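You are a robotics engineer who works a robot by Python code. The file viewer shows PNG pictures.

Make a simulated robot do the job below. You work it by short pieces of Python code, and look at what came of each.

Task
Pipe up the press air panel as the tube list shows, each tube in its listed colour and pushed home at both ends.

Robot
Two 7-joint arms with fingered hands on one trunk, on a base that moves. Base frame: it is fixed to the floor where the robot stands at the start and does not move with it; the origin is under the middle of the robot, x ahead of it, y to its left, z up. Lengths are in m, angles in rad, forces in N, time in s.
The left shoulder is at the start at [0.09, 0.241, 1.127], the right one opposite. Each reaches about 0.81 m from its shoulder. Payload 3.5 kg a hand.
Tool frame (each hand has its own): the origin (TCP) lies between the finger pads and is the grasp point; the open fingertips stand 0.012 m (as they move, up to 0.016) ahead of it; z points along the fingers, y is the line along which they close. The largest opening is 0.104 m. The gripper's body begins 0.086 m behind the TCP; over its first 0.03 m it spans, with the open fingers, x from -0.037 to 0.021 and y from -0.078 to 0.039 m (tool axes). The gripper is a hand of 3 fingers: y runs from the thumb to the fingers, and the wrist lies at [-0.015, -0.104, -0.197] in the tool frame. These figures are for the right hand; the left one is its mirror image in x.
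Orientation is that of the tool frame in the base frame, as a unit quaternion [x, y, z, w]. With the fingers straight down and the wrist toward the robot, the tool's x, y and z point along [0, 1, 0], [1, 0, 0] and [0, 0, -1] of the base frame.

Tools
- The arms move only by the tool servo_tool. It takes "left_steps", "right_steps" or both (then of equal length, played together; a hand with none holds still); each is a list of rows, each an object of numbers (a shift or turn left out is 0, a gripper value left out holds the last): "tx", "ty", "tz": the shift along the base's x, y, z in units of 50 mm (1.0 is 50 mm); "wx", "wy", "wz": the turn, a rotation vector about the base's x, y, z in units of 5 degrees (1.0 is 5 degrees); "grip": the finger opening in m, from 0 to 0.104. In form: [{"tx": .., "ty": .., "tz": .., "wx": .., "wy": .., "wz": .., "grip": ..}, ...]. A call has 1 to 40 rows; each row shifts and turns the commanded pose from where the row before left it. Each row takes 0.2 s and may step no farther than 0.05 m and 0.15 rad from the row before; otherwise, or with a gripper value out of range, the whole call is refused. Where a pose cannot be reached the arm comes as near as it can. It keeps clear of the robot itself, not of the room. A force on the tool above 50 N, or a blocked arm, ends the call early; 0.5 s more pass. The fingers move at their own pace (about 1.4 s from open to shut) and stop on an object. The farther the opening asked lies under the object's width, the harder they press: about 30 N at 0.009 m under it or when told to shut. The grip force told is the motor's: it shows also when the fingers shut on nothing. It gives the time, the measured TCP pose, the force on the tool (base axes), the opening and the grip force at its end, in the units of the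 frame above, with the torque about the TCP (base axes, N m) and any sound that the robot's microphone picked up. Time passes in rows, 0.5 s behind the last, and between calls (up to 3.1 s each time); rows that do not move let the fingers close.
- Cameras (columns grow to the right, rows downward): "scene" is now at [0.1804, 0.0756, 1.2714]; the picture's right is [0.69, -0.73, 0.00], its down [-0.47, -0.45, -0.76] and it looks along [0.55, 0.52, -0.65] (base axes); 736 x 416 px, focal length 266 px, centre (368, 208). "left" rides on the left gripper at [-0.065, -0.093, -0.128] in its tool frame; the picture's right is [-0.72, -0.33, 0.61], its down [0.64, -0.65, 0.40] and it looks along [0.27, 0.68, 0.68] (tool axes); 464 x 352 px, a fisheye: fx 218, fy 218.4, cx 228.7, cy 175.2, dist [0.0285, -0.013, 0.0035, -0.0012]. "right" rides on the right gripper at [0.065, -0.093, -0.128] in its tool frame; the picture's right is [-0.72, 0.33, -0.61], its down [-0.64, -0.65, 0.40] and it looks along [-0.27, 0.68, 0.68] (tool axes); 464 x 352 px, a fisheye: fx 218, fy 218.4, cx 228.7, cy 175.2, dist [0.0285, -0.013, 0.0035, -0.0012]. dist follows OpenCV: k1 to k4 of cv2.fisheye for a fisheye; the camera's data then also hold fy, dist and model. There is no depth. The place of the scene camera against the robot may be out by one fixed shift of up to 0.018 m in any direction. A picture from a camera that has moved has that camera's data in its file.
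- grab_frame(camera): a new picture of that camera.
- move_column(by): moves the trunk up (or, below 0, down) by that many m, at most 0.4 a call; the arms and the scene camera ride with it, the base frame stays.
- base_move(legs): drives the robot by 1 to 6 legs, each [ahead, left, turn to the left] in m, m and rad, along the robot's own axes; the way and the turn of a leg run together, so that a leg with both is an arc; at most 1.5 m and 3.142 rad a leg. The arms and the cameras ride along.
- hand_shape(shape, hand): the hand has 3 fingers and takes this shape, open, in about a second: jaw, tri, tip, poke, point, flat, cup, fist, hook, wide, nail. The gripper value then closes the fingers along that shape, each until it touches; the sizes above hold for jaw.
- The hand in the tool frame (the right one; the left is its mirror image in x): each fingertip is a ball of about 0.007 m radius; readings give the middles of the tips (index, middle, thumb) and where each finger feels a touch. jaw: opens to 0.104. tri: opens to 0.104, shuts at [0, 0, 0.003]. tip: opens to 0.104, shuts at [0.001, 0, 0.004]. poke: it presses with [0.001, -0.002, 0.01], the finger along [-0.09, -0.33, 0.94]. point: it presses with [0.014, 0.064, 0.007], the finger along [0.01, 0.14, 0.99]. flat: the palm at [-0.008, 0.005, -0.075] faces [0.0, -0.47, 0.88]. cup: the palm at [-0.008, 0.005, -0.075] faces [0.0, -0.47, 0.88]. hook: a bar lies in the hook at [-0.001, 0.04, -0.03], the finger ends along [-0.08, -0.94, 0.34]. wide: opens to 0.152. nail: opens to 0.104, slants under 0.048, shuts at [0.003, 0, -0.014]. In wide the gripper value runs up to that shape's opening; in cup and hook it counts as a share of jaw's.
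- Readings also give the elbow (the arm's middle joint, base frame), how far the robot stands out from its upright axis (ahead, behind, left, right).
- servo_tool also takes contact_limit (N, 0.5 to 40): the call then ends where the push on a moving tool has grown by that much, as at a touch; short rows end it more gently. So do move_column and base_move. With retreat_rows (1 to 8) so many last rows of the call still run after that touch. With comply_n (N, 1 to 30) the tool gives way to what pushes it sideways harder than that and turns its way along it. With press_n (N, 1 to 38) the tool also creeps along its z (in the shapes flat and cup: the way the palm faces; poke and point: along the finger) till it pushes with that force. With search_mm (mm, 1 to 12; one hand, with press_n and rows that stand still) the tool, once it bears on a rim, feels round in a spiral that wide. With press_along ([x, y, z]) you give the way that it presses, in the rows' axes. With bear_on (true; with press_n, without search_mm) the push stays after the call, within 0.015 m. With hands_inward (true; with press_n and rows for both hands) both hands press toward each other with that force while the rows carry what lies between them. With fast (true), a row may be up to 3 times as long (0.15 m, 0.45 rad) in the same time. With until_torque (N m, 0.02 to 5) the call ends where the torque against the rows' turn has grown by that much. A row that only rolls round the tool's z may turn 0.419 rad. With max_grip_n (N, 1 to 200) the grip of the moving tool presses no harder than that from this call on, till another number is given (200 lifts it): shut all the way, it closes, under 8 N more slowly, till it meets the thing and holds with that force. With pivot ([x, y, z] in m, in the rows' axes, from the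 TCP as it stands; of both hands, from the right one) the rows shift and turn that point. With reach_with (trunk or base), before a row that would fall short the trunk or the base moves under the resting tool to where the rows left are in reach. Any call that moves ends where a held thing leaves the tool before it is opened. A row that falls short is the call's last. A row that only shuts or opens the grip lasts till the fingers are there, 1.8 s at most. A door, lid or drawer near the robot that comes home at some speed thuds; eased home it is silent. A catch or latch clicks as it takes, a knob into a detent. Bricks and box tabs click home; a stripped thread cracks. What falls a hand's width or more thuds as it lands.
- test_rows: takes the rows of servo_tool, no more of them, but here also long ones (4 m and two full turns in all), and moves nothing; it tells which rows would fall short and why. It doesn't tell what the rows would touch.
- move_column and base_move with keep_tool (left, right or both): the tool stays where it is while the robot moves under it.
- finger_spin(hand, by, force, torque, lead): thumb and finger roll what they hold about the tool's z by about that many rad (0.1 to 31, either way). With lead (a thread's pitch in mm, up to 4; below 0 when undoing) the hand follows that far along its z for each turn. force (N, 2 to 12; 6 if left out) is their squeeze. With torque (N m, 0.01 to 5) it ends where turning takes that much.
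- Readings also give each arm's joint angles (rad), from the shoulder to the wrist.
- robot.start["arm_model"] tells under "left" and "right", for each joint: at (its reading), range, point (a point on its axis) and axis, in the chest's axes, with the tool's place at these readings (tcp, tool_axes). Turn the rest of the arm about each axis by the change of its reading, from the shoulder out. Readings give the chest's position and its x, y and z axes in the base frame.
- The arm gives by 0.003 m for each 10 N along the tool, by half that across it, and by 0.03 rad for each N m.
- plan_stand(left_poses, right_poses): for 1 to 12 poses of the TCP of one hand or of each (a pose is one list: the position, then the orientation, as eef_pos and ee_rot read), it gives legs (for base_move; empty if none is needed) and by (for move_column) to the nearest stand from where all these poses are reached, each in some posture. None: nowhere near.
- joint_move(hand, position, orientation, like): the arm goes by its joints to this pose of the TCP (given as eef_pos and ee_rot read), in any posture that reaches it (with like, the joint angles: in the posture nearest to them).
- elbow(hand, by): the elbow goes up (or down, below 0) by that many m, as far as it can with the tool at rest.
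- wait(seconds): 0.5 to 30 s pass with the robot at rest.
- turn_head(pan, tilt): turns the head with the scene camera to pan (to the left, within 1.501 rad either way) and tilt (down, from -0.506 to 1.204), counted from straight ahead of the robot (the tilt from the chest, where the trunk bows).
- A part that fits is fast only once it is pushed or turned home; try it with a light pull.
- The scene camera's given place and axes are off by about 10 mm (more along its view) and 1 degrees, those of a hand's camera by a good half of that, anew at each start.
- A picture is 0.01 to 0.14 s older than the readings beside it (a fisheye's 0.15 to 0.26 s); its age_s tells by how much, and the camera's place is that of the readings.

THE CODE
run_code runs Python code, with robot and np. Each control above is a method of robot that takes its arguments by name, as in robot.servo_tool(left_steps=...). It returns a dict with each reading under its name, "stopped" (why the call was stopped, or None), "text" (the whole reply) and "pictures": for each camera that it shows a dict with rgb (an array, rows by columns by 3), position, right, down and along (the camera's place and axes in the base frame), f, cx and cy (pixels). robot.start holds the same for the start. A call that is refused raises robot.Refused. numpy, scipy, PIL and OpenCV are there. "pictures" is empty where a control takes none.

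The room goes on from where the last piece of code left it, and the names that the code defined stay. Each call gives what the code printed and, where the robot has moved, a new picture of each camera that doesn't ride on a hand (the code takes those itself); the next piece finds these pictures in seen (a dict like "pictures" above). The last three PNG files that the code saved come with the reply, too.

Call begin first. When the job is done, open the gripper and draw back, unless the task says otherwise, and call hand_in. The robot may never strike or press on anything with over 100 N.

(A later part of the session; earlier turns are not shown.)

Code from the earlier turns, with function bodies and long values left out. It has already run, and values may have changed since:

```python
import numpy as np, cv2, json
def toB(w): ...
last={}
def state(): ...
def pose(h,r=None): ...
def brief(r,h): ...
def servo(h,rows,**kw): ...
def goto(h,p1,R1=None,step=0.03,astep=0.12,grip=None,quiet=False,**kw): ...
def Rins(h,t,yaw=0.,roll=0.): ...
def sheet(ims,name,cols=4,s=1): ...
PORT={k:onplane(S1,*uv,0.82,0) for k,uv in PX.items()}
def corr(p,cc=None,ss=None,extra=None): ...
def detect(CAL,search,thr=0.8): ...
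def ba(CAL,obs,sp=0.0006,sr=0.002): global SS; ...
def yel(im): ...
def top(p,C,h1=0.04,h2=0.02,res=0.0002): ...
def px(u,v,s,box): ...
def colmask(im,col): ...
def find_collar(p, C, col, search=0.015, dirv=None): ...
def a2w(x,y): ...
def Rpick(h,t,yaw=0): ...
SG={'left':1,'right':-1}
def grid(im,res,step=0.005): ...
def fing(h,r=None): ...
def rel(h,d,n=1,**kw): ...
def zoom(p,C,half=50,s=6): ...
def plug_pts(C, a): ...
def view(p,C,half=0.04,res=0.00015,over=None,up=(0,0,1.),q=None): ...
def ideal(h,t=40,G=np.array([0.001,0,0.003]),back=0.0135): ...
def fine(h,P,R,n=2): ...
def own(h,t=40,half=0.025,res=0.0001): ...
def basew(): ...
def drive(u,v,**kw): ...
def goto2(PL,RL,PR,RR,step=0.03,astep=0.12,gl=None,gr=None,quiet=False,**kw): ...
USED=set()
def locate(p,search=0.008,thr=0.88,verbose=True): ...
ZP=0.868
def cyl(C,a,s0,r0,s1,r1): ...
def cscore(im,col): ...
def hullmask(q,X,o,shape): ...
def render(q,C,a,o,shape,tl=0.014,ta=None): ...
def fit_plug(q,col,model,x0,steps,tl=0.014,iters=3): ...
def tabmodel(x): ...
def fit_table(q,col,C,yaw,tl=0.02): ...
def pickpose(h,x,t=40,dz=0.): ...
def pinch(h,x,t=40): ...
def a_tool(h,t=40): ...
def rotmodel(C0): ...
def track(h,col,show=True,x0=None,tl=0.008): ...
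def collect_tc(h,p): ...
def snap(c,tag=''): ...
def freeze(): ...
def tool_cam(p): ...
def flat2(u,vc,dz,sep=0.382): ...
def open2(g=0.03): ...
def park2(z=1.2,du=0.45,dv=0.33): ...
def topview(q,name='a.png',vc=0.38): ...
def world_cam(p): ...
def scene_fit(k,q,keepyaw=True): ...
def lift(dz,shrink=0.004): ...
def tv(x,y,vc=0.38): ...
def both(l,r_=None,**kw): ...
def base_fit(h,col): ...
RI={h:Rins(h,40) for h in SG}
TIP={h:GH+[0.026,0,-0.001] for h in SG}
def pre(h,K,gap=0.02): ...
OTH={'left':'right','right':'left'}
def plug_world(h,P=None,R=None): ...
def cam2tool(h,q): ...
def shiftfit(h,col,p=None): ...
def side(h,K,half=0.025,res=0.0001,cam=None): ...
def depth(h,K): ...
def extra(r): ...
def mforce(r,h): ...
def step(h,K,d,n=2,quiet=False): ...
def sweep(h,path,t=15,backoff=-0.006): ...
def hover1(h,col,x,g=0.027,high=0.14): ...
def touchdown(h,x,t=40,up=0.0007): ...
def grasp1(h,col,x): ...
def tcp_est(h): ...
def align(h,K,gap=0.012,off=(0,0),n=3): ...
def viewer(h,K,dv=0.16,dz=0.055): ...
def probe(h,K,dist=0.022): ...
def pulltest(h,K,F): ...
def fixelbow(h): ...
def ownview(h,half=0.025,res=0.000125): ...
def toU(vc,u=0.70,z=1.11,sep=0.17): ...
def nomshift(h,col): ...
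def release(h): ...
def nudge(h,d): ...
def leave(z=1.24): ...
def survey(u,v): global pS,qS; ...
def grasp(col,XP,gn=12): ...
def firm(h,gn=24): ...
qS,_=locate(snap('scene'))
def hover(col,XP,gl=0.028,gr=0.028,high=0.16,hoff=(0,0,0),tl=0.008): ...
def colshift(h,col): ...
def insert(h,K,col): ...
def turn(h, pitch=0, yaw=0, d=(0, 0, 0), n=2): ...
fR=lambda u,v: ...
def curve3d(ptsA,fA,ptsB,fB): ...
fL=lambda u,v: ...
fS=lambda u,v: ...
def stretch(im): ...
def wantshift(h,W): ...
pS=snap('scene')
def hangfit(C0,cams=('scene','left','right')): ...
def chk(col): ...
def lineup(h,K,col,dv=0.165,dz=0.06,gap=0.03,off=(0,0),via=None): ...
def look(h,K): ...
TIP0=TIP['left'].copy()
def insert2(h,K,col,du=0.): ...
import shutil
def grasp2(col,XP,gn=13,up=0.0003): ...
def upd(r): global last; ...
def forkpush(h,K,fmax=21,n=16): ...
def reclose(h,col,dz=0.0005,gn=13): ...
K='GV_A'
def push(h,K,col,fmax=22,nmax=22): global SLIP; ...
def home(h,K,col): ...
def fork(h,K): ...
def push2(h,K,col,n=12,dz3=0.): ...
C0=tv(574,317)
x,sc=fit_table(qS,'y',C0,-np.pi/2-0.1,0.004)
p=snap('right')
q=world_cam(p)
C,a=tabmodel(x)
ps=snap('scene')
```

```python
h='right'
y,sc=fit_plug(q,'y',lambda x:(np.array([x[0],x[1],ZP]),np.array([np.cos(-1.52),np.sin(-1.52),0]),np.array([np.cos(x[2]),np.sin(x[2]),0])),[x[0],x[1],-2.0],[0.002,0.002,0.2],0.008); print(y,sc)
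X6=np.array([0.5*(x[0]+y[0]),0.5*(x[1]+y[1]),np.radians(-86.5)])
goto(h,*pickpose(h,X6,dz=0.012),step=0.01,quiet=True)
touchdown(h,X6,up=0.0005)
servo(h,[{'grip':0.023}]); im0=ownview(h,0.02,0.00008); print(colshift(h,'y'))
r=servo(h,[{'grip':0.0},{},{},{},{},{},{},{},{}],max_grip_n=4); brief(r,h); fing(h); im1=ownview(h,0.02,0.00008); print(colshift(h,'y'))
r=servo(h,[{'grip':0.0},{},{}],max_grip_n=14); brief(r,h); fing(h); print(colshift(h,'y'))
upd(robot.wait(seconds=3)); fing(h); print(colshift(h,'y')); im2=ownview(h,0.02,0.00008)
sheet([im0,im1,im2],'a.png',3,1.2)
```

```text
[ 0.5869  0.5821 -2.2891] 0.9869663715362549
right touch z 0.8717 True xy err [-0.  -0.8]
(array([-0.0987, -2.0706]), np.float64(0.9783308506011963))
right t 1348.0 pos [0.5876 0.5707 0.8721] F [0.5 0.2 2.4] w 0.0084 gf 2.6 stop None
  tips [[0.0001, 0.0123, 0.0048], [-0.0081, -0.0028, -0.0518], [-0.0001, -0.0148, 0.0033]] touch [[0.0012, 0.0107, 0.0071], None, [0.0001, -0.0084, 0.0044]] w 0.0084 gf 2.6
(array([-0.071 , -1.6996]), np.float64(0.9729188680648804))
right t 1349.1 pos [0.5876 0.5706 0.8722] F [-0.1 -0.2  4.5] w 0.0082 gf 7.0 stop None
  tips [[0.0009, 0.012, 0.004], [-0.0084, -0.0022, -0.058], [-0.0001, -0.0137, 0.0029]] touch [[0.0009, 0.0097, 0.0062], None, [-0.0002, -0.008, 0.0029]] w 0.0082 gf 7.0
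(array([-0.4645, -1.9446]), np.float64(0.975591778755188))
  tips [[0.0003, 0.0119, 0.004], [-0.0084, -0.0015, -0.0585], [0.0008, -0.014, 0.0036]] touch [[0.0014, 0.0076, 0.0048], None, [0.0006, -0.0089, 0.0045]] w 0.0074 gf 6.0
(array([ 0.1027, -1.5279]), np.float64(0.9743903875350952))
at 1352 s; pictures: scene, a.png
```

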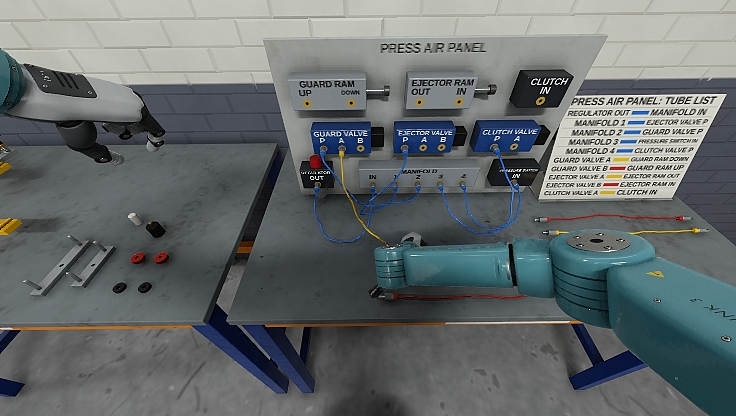

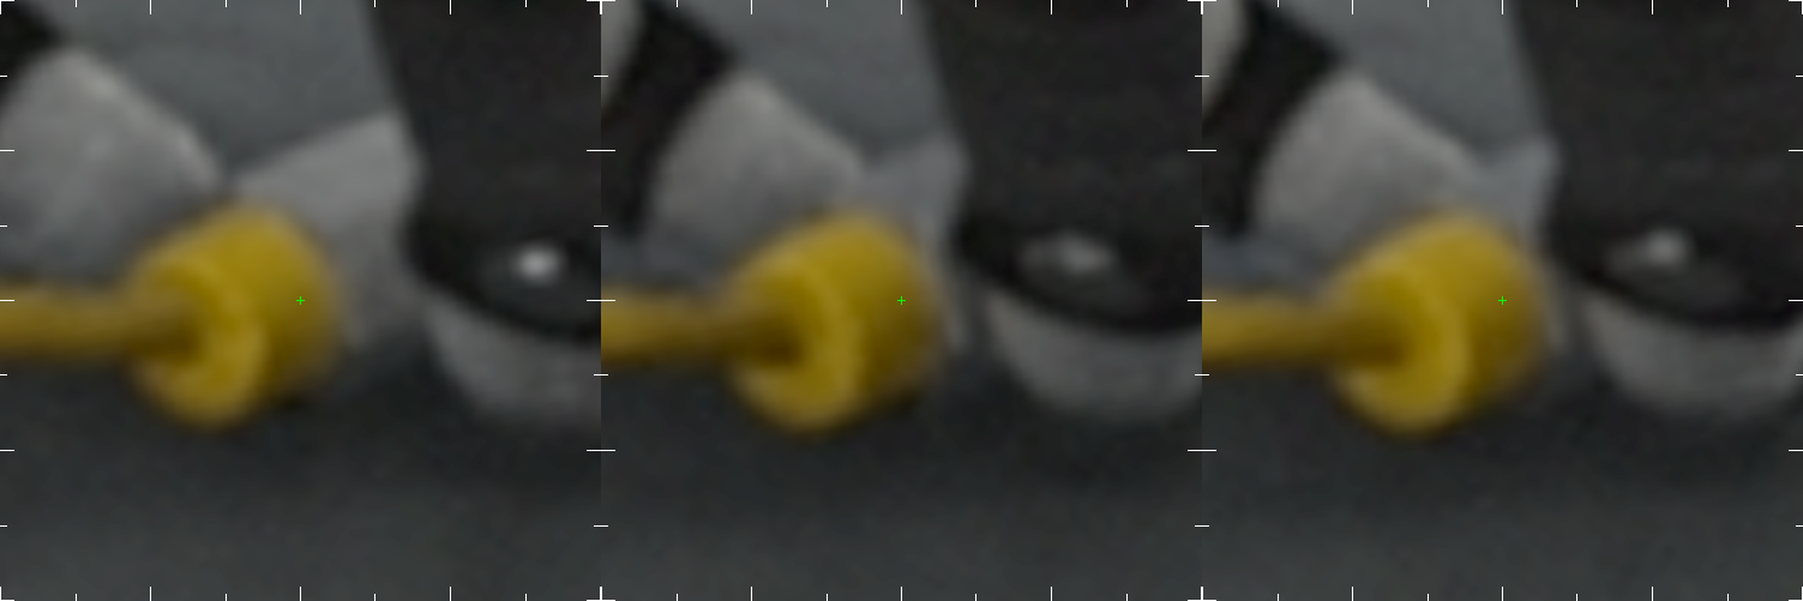

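```python
reclose(h,'y',0.0006); print(colshift(h,'y')); state(); fing(h); print(colshift(h,'y'),mforce(last,h))
sheet([ownview(h,0.02,0.00008)],'a.png',1,1.2)
```

```text
open [ 0.8 -1.5] soft [-0.4 -1.4] right t 1356.6 pos [0.588  0.572  0.8725] F [ 0.3 -0.4  0.3] w 0.0096 gf 2.9 stop None
  tips [[0.0009, 0.0127, 0.0034], [-0.008, -0.0029, -0.0569], [-0.0002, -0.0128, 0.0028]] touch [[0.0008, 0.0082, 0.0042], None, [0.001, -0.008, 0.0044]] w 0.01 gf 5.7
(array([-0.7911, -1.585 ]), np.float64(0.9746074676513672))
  tips [[0.0009, 0.0127, 0.0034], [-0.0084, -0.003, -0.0579], [-0.0002, -0.0128, 0.0028]] touch [[0.001, 0.0081, 0.0055], None, [0.001, -0.0078, 0.0037]] w 0.01 gf 5.2
(array([-0.9157, -1.5653]), np.float64(0.9760449528694153)) [ 0.0216 -0.3395 -0.21  ]
at 1358 s; pictures: scene, a.png
```

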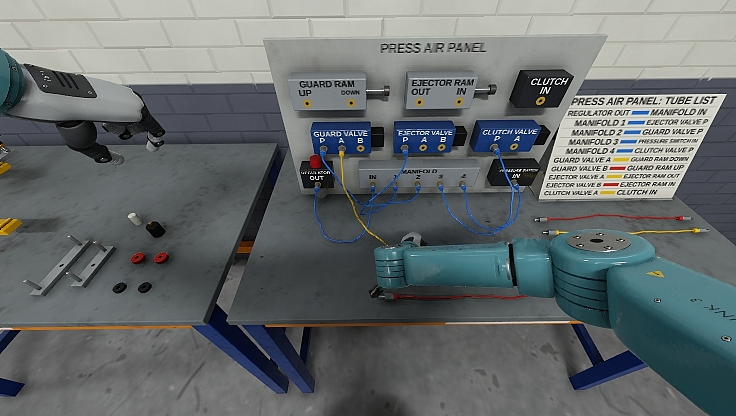

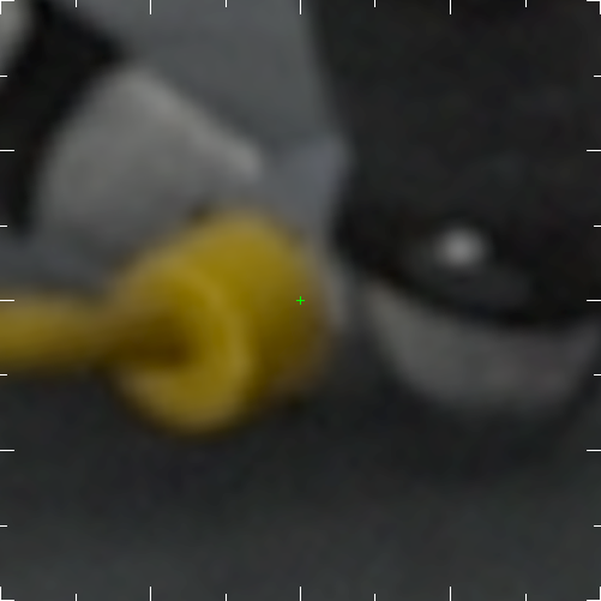

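```python
r=servo(h,[{'grip':0.0},{},{}],max_grip_n=28); fing(h); print(colshift(h,'y'))
rel(h,[0.001,0.002,0.006],2)
for i in range(5):
    upd(robot.wait(seconds=1.5)); print(last['time'],colshift(h,'y')[0].round(2),end=''); fing(h)
sheet([ownview(h,0.02,0.00008)],'a.png',1,1.2)
```

```text
tips [[0.0008, 0.0122, 0.0041], [-0.0084, -0.003, -0.0579], [-0.0018, -0.013, 0.0033]] touch [[0.0027, 0.0075, 0.0049], None, [-0.0004, -0.009, 0.0038]] w 0.0083 gf 12.1
(array([-0.6336, -1.4051]), np.float64(0.9728174805641174))
right t 1359.5 pos [0.5882 0.5732 0.8788] F [-0.9 -0.3 -0.1] w 0.0086 gf 12.4 stop None
1361.0 [-0.54 -0.86]  tips [[0.0019, 0.0119, 0.0042], [-0.0084, -0.003, -0.0579], [-0.0004, -0.0134, 0.0028]] touch [[0.0021, 0.0085, 0.005], None, [0.0011, -0.0078, 0.0044]] w 0.0083 gf 12.5
1362.5 [-1.24 -0.34]  tips [[0.0019, 0.0119, 0.0042], [-0.0084, -0.003, -0.0579], [0.0025, -0.0119, 0.0038]] touch [[0.0019, 0.0084, 0.0053], None, [0.002, -0.008, 0.0042]] w 0.0084 gf 12.5
1364.0 [-0.98 -0.49]  tips [[0.0019, 0.0119, 0.0042], [-0.0084, -0.003, -0.0579], [0.0008, -0.0126, 0.0028]] touch [[0.0025, 0.0083, 0.0048], None, [0.002, -0.0077, 0.0039]] w 0.0083 gf 12.4
1365.5 [-1.01 -0.52]  tips [[0.0019, 0.0119, 0.0042], [-0.0084, -0.003, -0.0579], [0.0008, -0.0126, 0.0028]] touch [[0.002, 0.0087, 0.0048], None, [0.0023, -0.0075, 0.0045]] w 0.0083 gf 12.6
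1367.0 [-1.   -0.54]  tips [[0.0019, 0.0119, 0.0042], [-0.0084, -0.003, -0.0579], [0.0008, -0.0126, 0.0028]] touch [[0.0019, 0.0079, 0.0054], None, [0.002, -0.0076, 0.0036]] w 0.0083 gf 13.2
at 1367 s; pictures: scene, a.png
```

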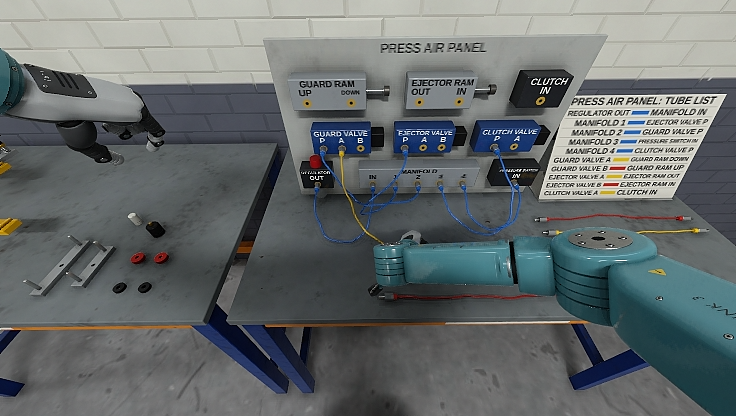

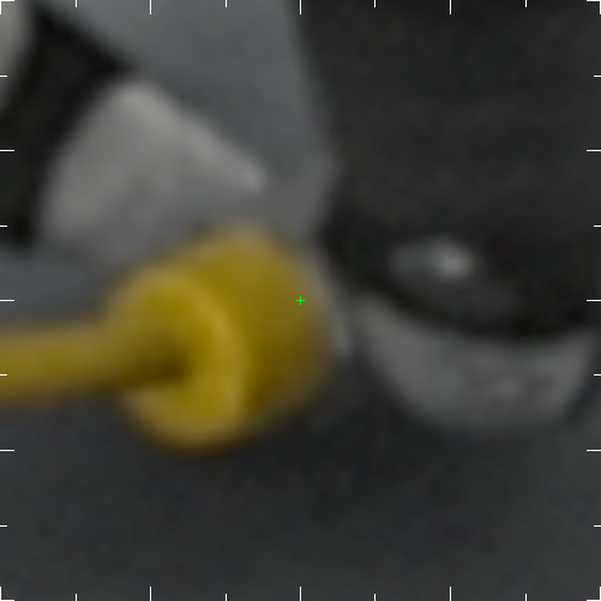

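```python
goto(h,[0.59,0.60,0.98],Rins(h,40,-70),step=0.02,quiet=True)
goto(h,[0.60,0.66,1.16],RI[h],step=0.025,astep=0.12,quiet=True); print(colshift(h,'y'))
drive(0.19,0.79); print(colshift(h,'y'),pose(h)[0],pose('left')[0])
K='GR_DN'; lineup('right',K,'y',dz=0.06)
```

```text
(array([-1.196 , -0.0148]), np.float64(0.9093920588493347))
base [ 0.1882  0.7895 -0.0006] None
(array([-0.5747, -1.0897]), np.float64(0.9086781144142151)) [0.7056 0.7259 1.1596] [0.6372 1.1159 1.2387]
align errs [[1.1, -0.7, 0.1], [-0.9, -0.2, -0.7], [-1.0, -0.2, -0.7]] final [-0.5 -0.3 -0.8] 
left col [-19.5   6.2] 0.69 w 0.0283 gf 0.2 | right col [-0.8 -0.7] 0.95 w 0.0083 gf 13.1 | 
[1.655, 0.869, -1.405, 1.974, 1.07, -0.831, -0.445] [1.899, 0.503, -1.848, 1.635, 1.473, -0.546, -0.534]
tip-port mm [-11.2  -0.3   1.4]
at 1379 s; pictures: scene, a.png
```

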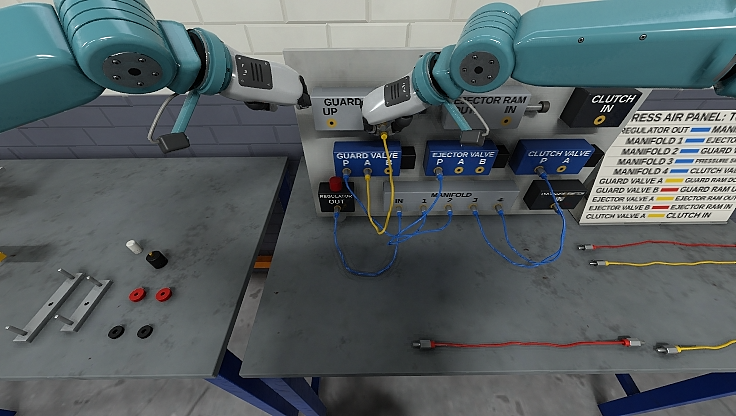

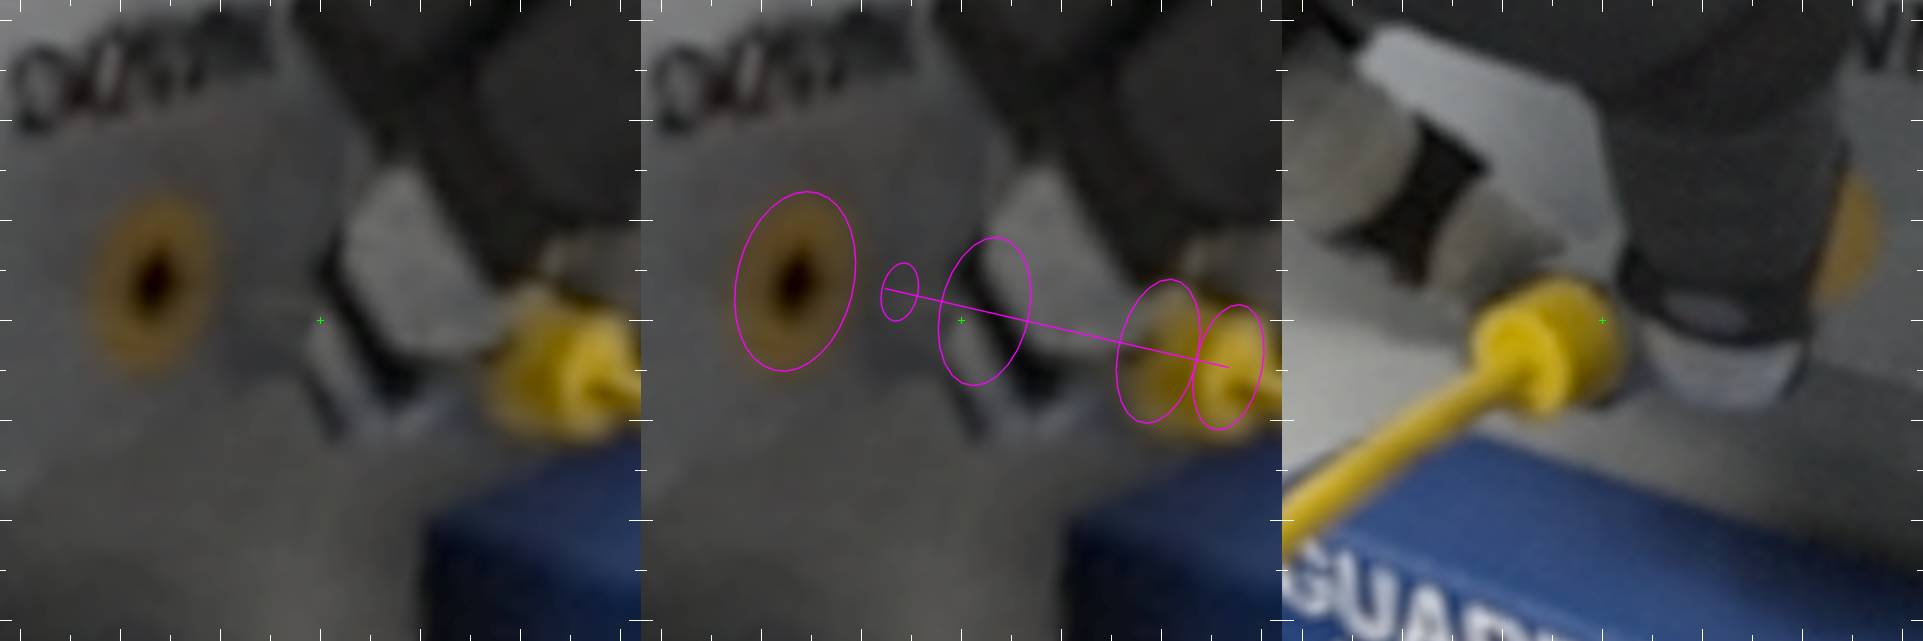

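```python
def look2(h,K,n=3):
    ims=[]
    for i in range(n):
        po=snap(OTH[h]); qo=corr(po); ims.append(view(po,PORT[K]-[0.010,0,0],0.016,0.00005,q=qo)[0].astype(float))
    im=np.mean(ims,0); g=im[120:520,150:490].mean(2); lo,hi=np.percentile(g,[3,97])
    im=np.clip((im-lo)/(hi-lo)*200+25,0,255).astype(np.uint8)
    P=PORT[K]; t=np.linspace(0,2*np.pi,33); cs=np.stack([0*t,np.cos(t),np.sin(t)],1); gap=-depth(h,K)
    ov=view(po,PORT[K]-[0.010,0,0],0.016,0.00005,q=qo,over=[P+0.0095*cs,P-[gap,0,0]+0.003*cs,P-[gap+0.0135,0,0]+0.003*cs])[0]
    m=(ov[...,0].astype(int)>200)&(ov[...,1]<60)&(ov[...,2]>200); im2=im.copy(); im2[m]=[255,0,255]
    return [im,im2]
sheet(look2(h,K),'a.png',2,1.0)
```

```text
at 1379 s; pictures: a.png
```

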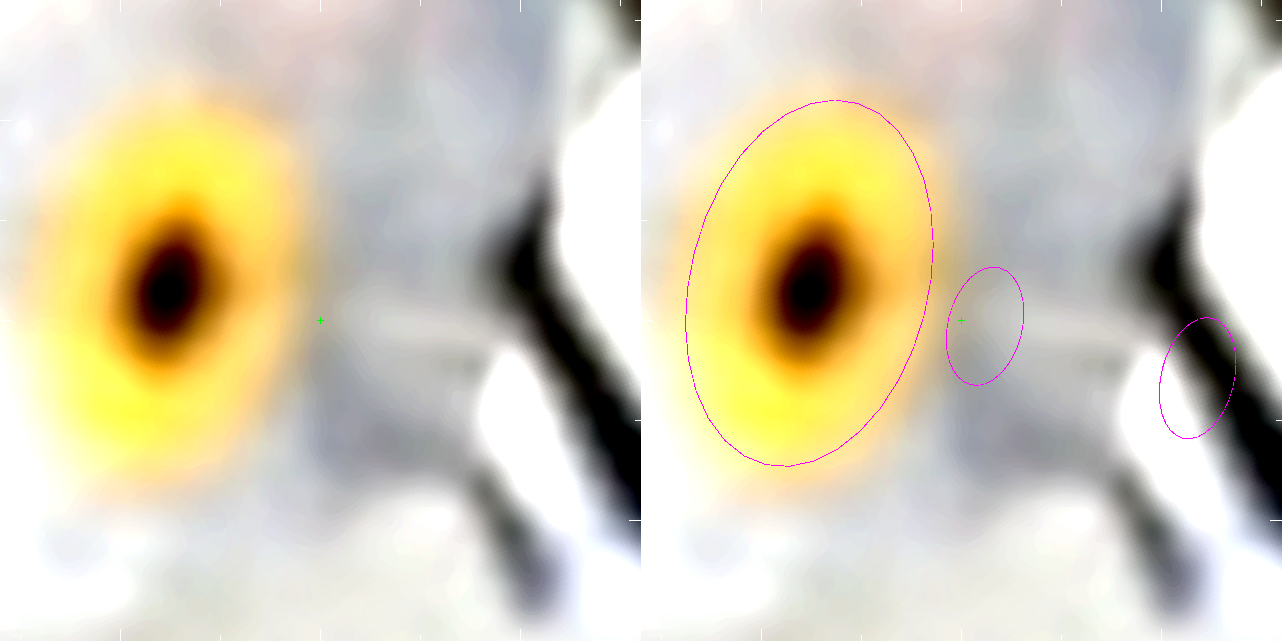

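```python
def ins(h,K,col,du=0.):
    TIP[h]=TIP0+[du,0,0]
    try:
        if du<-0.001: nudge(h,[-du,0,0])
        s0,_=colshift(h,col); d=probe(h,K); s,sc=colshift(h,col); print('collar',s0.round(1),'->',s.round(1),round(sc,2))
        if d>0.003 and np.linalg.norm(s-s0)<2.2:
            lat=pose(h)[0][2]+TIP[h][2]-PORT[K][2]
            return push2(h,K,col,n=16,dz3=-0.0005 if (s[1]-s0[1]>0.6 or lat>0.002) else 0.)
        look(h,K); return False
    finally: TIP[h]=TIP0.copy()
print(ins(h,K,'y'))
```

```text
right t 1382.1 pos [0.7864 0.7589 1.1881] F [-1.4 -0.  -0.2] w 0.0074 gf 17.0 stop stopped in row 12 (right hand): the force on the tool changed by as much as was asked; the commanded pose now lies on the row's line, as far along as the tool got
probe depth 6.6 lat [-1.4 -0.2] 
collar [-0.8 -0.7] -> [-0.8  1.3] 0.97
   [heard snap at 1389.5]
6.7:[-2, 0, 1](-1.8,0.7) z-0.1 | 7.8:[-4, 1, 0](-3.0,-0.5) z0.2 | 9.0:[-3, 1, 0](-3.1,-0.3) z-0.5 | 9.5:[-5, 1, 1](-3.1,-0.4) z-0.7 | 9.9:[-7, 0, 1](-2.8,-0.6) z-0.3 | 10.5:[-9, 0, 1](-2.8,-0.6) z-0.1 | 12.4:[-10, -1, 1](-2.9,-0.5) z-0.1 | 13.3:[-11, -1, 0](-2.7,-0.3) z-0.5 | 16.2:[-11, 0, 1](-2.5,-0.2) z-0.2 True
  tips [[0.0012, 0.0119, 0.0038], [-0.0074, -0.0019, -0.0595], [0.0003, -0.0118, 0.0028]] touch [[0.0017, 0.0083, 0.0036], None, [0.002, -0.0064, 0.0029]] w 0.0081 gf 28.2
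pull 15.8:-4.2 | 14.1:-2.6 | 13.5:-0.6 | 12.7:2.2 | 12.2:4.3 holds
view from left dist 0.328 dir [ 0.64 -0.72 -0.28]
view from right dist 0.255 dir [ 0.77  0.37 -0.52]
True
at 1400 s; pictures: scene, a.png
```

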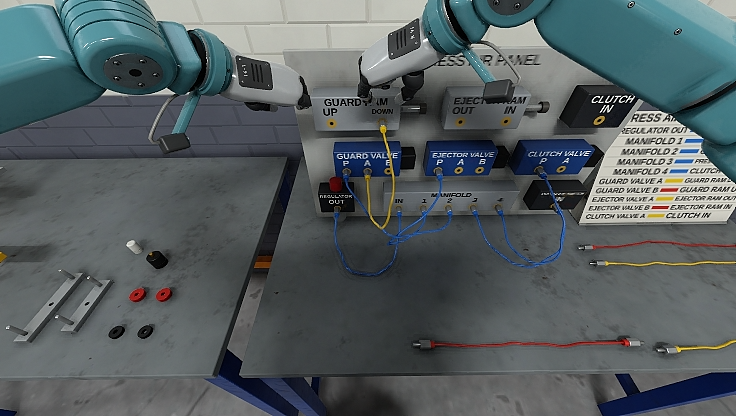

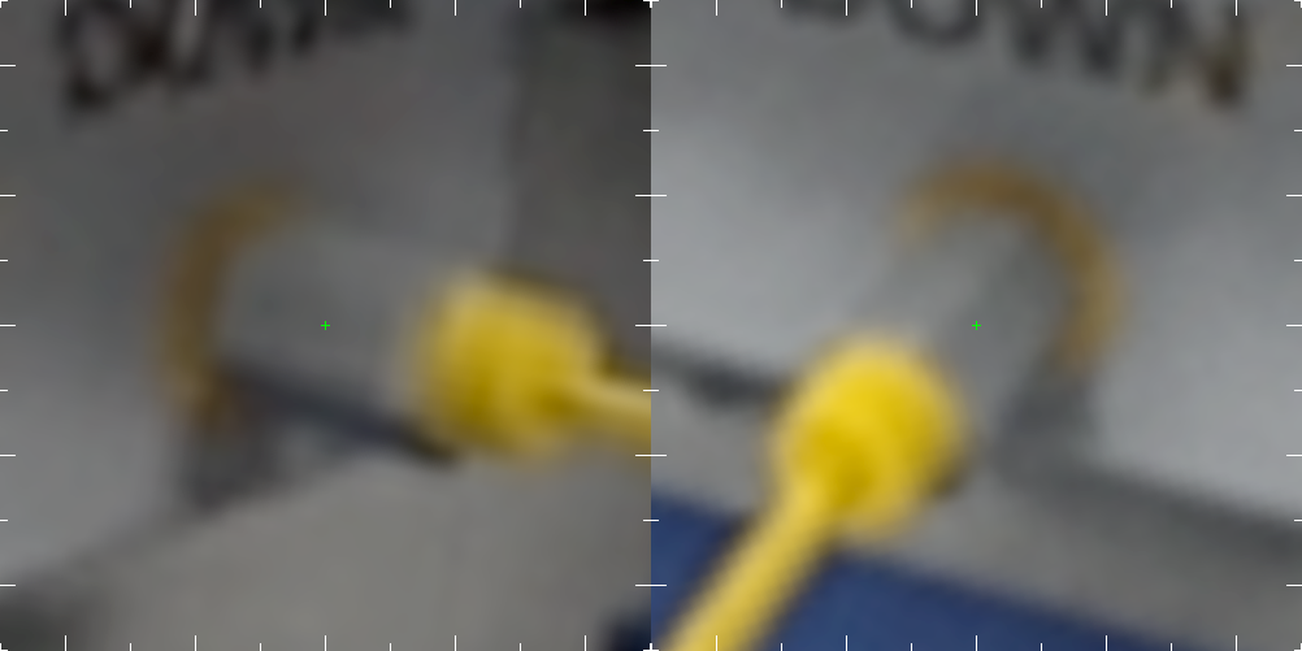

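```python
leave(1.27); park2(z=1.22,du=0.44)
drive(0.02,0.79)
survey(0.01,0.47)
XP=scene_fit('r1',qS)
ims=hover('r',XP)
sheet(ims,'a.png',2,1.2)
```

```text
base [ 0.0178  0.7859 -0.0006] None
base [ 0.01    0.4724 -0.0016] None
locate scene 8 extra mm/mrad [-0.1 -0.1  0.4  0.3  0.8 -0.5] mean off [0.  0.4 0.2] rms 0.03
[1.693, 1.421, -1.344, 2.279, 1.255, -1.168, -0.033] [1.388, 1.389, -1.005, 2.283, 1.244, -1.23, -0.04]
r1 left [0.4957 0.6656] 90.2 0.963
r1 right [0.4953 0.2792] -90.9 0.976
[1.117, 0.391, -1.752, 1.553, 0.276, -1.674, 1.166] [0.972, 0.4, -1.548, 1.555, 0.122, -1.698, 1.023]
left hand-cam shift [-1.2 -2.2] tube dyaw 0.8 0.985
right hand-cam shift [ 1.6 -1.8] tube dyaw -0.9 0.988
at 1414 s; pictures: scene, a.png
```

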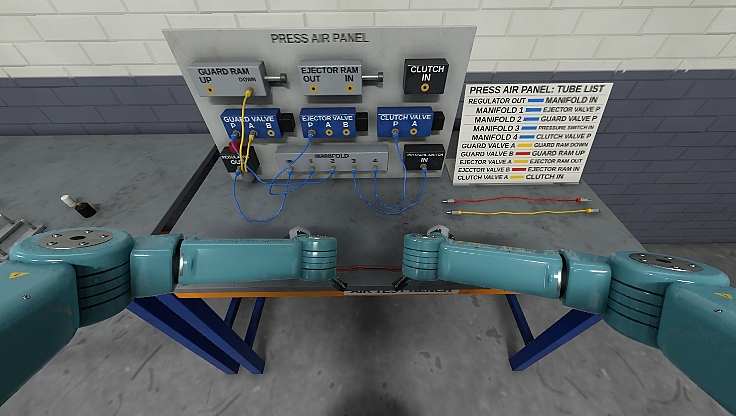

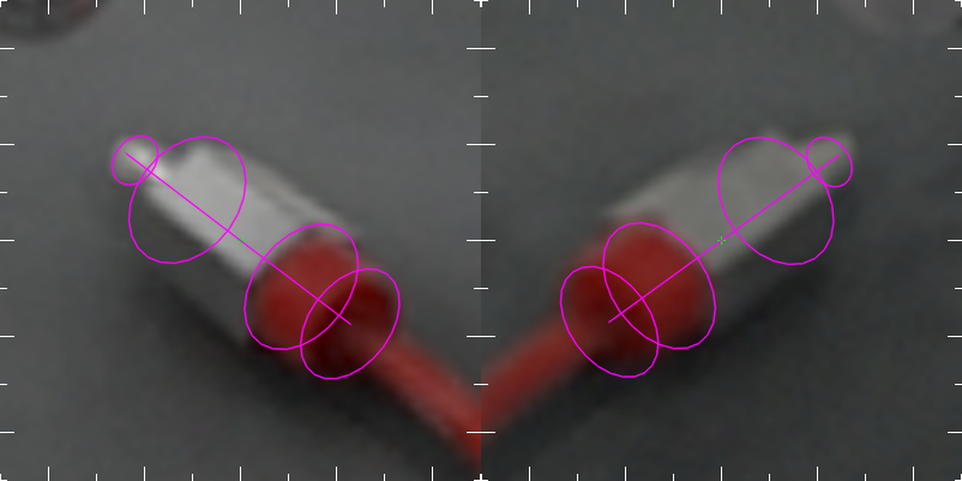

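```python
def grasp2(col,XP,gn=13,up=0.0007):
    goto2(*pickpose('left',XP['left'],dz=0.012),*pickpose('right',XP['right'],dz=0.012),step=0.01,quiet=True)
    for h in SG:
        touchdown(h,XP[h],up=up)
        r=servo(h,[{'grip':0.021}],max_grip_n=13); z0=pose(h)[0][2]
        r=servo(h,[{'grip':0.0},{},{},{},{},{},{},{},{}],max_grip_n=4); print('  z at close',round(z0,4),colshift(h,col)[0].round(1),end=' '); brief(r,h)
        r=servo(h,[{'grip':0.0},{},{}],max_grip_n=gn)
    state(); chk(col)
    for h in SG: fing(h)
grasp2('r',XP)
sheet([ownview('left',0.025,0.0001),ownview('right',0.025,0.0001)],'a.png',2,1.0)
```

```text
left touch z 0.8714 True xy err [ 2.2 -1.6]
  z at close 0.8719 [-1.7 -1.4] left t 1421.3 pos [0.4957 0.676  0.8717] F [ 0.9 -0.9  0.7] w 0.0173 gf 4.1 stop None
right touch z 0.8714 True xy err [-1.4  0.5]
  z at close 0.8717 [-1.1 -1.9] right t 1428.8 pos [0.4946 0.2686 0.8718] F [-0.3  0.6  0.9] w 0.0189 gf 4.3 stop None
left col [-1.2 -0.2] 0.96 w 0.0151 gf 13.5 | right col [-1.1 -1.1] 0.97 w 0.015 gf 13.3 | 
  tips [[-0.0024, 0.0104, 0.003], [0.008, -0.0031, -0.0583], [-0.0016, -0.0139, 0.002]] touch [[-0.0016, 0.0071, 0.0045], None, [-0.0016, -0.0077, 0.0029]] w 0.0151 gf 13.5
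  tips [[0.002, 0.0119, 0.0043], [-0.0082, -0.0031, -0.0581], [-0.0004, -0.0138, 0.0031]] touch [[0.0016, 0.0089, 0.0034], None, [0.0012, -0.0079, 0.0032]] w 0.015 gf 13.3
at 1430 s; pictures: scene, a.png
```

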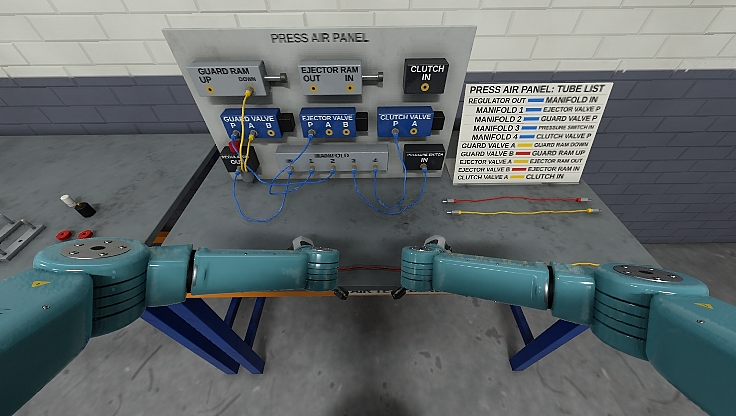

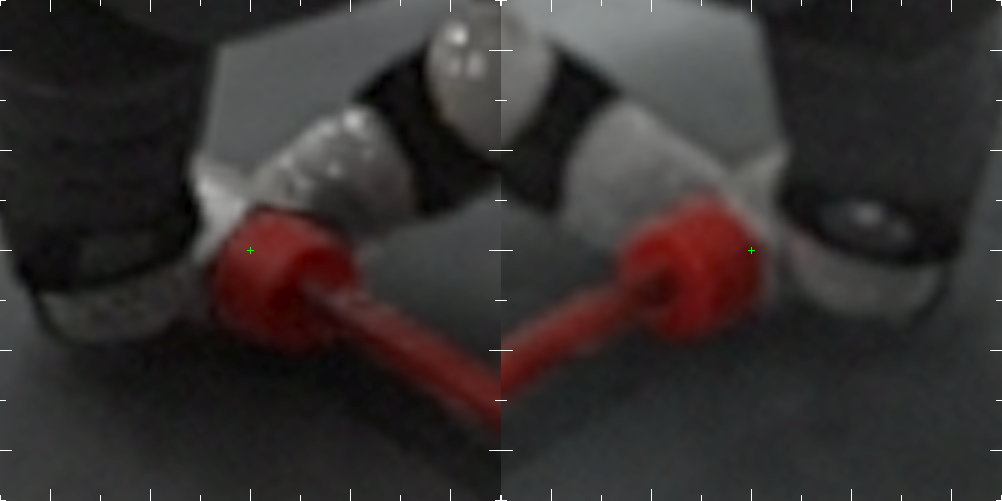

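```python
lift(0.10,0.008); chk('r')
toU(0.47,z=1.15); chk('r')
upd(robot.base_move(legs=[[0.03,0.30,0.0]])); drive(0.19,0.78); chk('r')
for h in SG: fixelbow(h)
print(pose('left')[0],pose('right')[0])
K='GV_B'
goto2([0.73,0.89,1.135],Rins('left',48,5),[0.745,0.705,1.075],RI['right'],step=0.02,quiet=True)
lineup('right',K,'r',dz=0.065)
```

```text
tips [[-0.0024, 0.0104, 0.003], [0.008, -0.0031, -0.0583], [-0.0016, -0.0139, 0.002]] touch [[-0.0014, 0.0075, 0.0036], None, [-0.003, -0.0082, 0.0028]] w 0.0151 gf 12.9
  tips [[0.001, 0.0118, 0.0022], [-0.0093, -0.0026, -0.0583], [0.0003, -0.0132, 0.003]] touch [[0.0005, 0.0075, 0.0037], None, [0.0008, -0.0083, 0.0028]] w 0.014 gf 12.6
left col [-1. -0.] 0.96 w 0.0151 gf 12.9 | right col [-0.9 -1. ] 0.95 w 0.014 gf 12.6 | 
left col [-1.1  0.6] 0.96 w 0.0153 gf 13.0 | right col [-0.3 -1.1] 0.94 w 0.0141 gf 12.9 | 
base [ 0.1959  0.7793 -0.0016] None
left col [-1.9  0.7] 0.97 w 0.0139 gf 12.6 | right col [-0.8 -0.8] 0.95 w 0.0143 gf 12.4 | 
[0.7016 0.8655 1.1504] [0.7002 0.6965 1.1504]
align errs [[-0.4, -0.7, 0.2], [-1.1, -0.3, 0.0], [-1.0, -0.5, 0.0]] final [ 0.5 -0.3 -0.6] 
left col [-1.5  0.6] 0.92 w 0.013 gf 5.8 | right col [-0.9 -0.8] 0.97 w 0.0144 gf 12.7 | 
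[1.145, 0.822, -1.182, 1.991, 0.71, -0.798, -0.466] [1.525, 0.541, -1.737, 1.635, 1.049, -0.496, -0.428]
tip-port mm [-12.8  -0.9   1. ]
at 1451 s; pictures: scene, a.png
```

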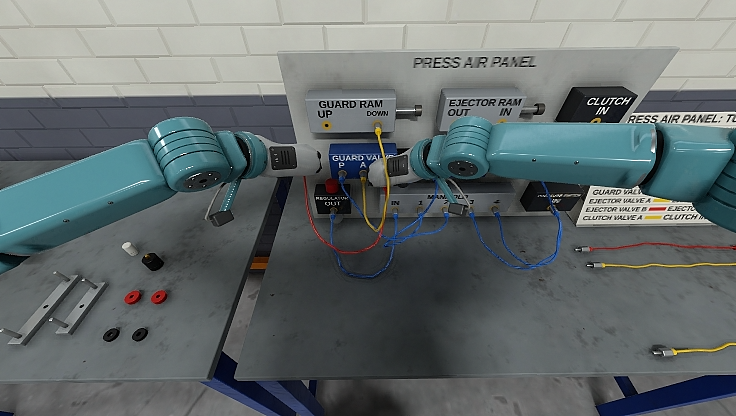

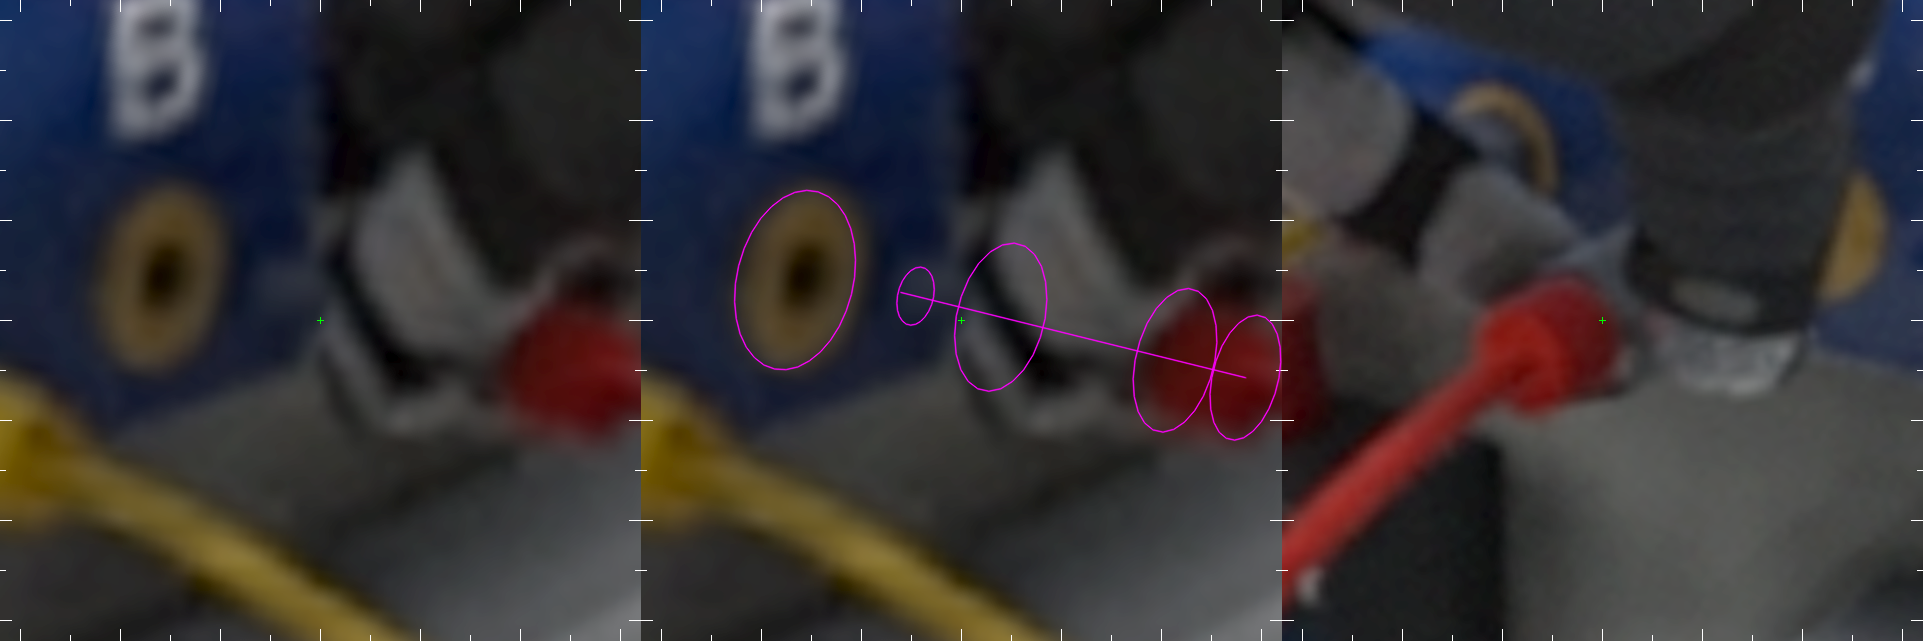

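```python
servo('left',[{'grip':0.0},{}],max_grip_n=20); chk('r')
RELD=[[-0.010,0,0.022],[-0.04,0,0.05]]
def release(h):
    servo(h,[{'grip':0.028},{},{}]); 
    for d in RELD:
        dp=toB(d)/3/0.05; r=servo(h,[dict(tx=float(dp[0]),ty=float(dp[1]),tz=float(dp[2]))]*3)
        if r['stopped']: print('release',r['stopped'])
RELD=[[-0.010,-0.002,0.022],[-0.025,-0.06,0.02]]
h='right'; nudge(h,[0,0.0004,-0.0012])
ok=ins(h,K,'r'); print(ok); chk('r')
```

```text
left col [-2.   0.7] 0.94 w 0.013 gf 9.5 | right col [-0.9 -0.8] 0.97 w 0.0144 gf 12.4 | 
right t 1455.8 pos [0.7862 0.7433 1.0678] F [-1.5  0.1 -0.2] w 0.0145 gf 12.8 stop stopped in row 12 (right hand): the force on the tool changed by as much as was asked; the commanded pose now lies on the row's line, as far along as the tool got
probe depth 6.3 lat [ 0.8 -0.6] 
collar [-0.9 -0.7] -> [-1.  -0.8] 0.97
   [heard snap at 1464.6]
6.5:[-2, 0, 0](-1.2,-0.7) z-0.7 | 7.2:[-4, 0, 0](-1.6,-0.6) z-1.8 | 9.2:[-3, 0, 0](-1.6,-0.7) z-1.4 | 10.4:[-4, 0, 0](-0.7,0.2) z-0.9 | 10.9:[-6, -1, 0](-1.0,0.3) z0.2 | 11.3:[-6, 0, 1](-1.0,0.3) z0.5 | 12.3:[-9, 0, 1](-1.3,0.7) z-0.9 | 13.5:[-10, 0, 1](-1.8,0.3) z-1.0 | 12.8:[-12, 0, 1](-2.1,0.6) z-0.2 | 16.0:[-12, 0, 1](-2.8,1.1) z-0.3 | 18.7:[-10, 0, 1](-3.5,1.9) z0.4 | 19.2:[-11, 0, 2](-3.5,2.3) z0.3 True
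  tips [[0.0008, 0.0106, 0.0025], [-0.0093, -0.0026, -0.0583], [0.0019, -0.0129, 0.0029]] touch [[0.0021, 0.0073, 0.0041], None, [0.0006, -0.0103, 0.005]] w 0.0152 gf 13.2
pull 18.6:-6.7 | 16.8:-2.4 | 15.7:0.2 | 15.7:3.6 holds
view from left dist 0.33 dir [ 0.64 -0.71 -0.29]
view from right dist 0.26 dir [ 0.69  0.6  -0.4 ]
True
left col [-2.2  0.9] 0.94 w 0.0122 gf 8.7 | right col [14.  -1.2] 0.63 w 0.0297 gf 0.1 |
at 1474 s; pictures: scene, a.png
```

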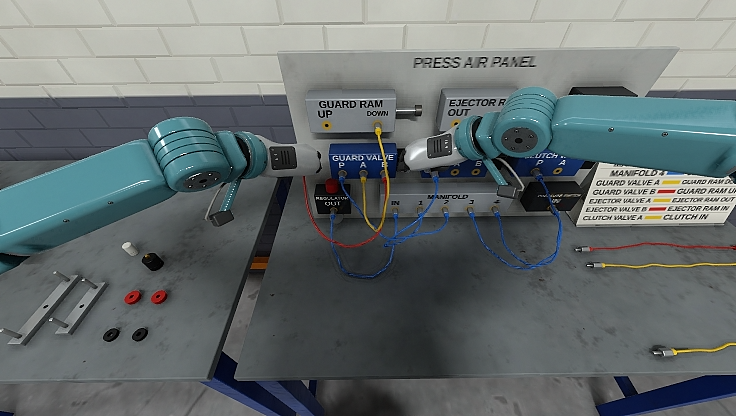

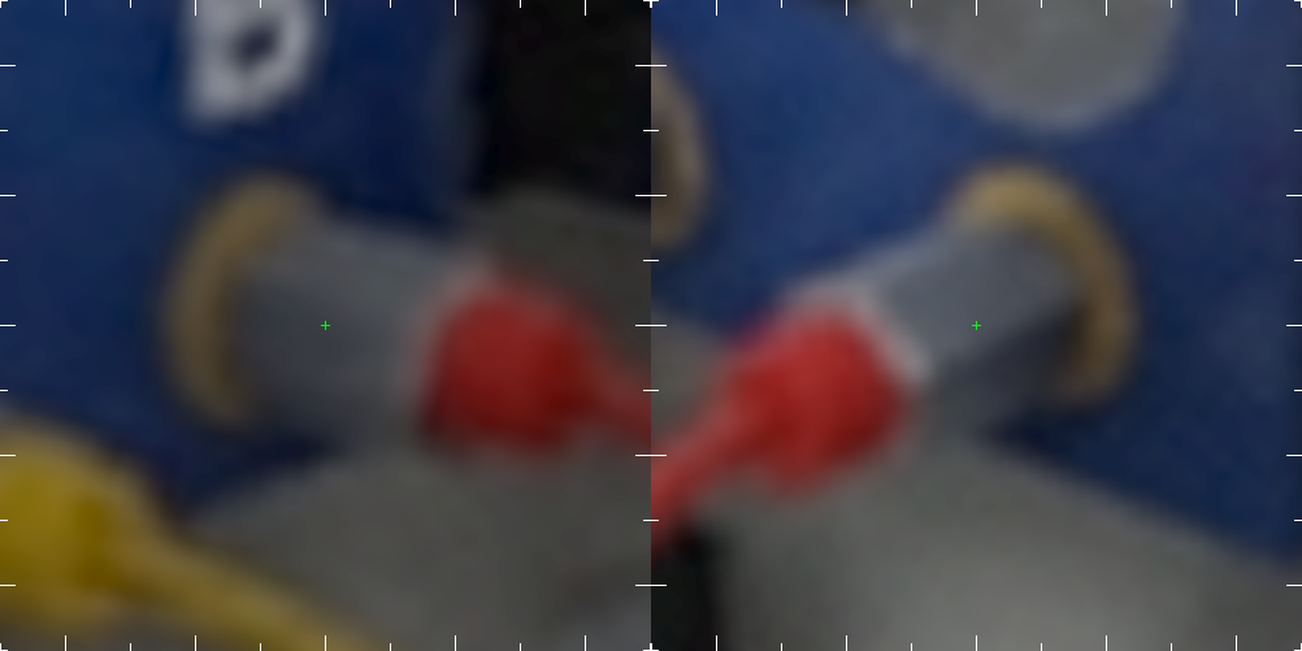

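```python
RELD=[[-0.010,0,0.022],[-0.04,0,0.05]]
K='GR_UP'; h='left'
goto2([0.735,0.87,1.185],RI['left'],[0.725,0.675,1.22],Rins('right',50,-6),step=0.02,quiet=True)
lineup('left',K,'r',dz=0.06)
shutil.copy('a.png','b.png'); sheet(look2(h,K),'a.png',2,0.8)
```

```text
align errs [[-0.1, -0.4, 0.4], [0.0, -0.6, 0.2], [0.0, -0.5, 0.4]] final [ 0.1 -0.4  0.3] 
left col [-1.4  1.3] 0.97 w 0.0121 gf 9.0 | right col [-6.   7.3] 0.29 w 0.0297 gf 0.1 | 
[1.398, 0.641, -1.168, 1.714, 1.278, -0.962, -0.773] [1.78, 0.724, -1.583, 1.962, 0.946, -0.808, -0.211]
tip-port mm [-11.6   1.1  -0.6]
at 1479 s; pictures: scene, b.png, a.png
```

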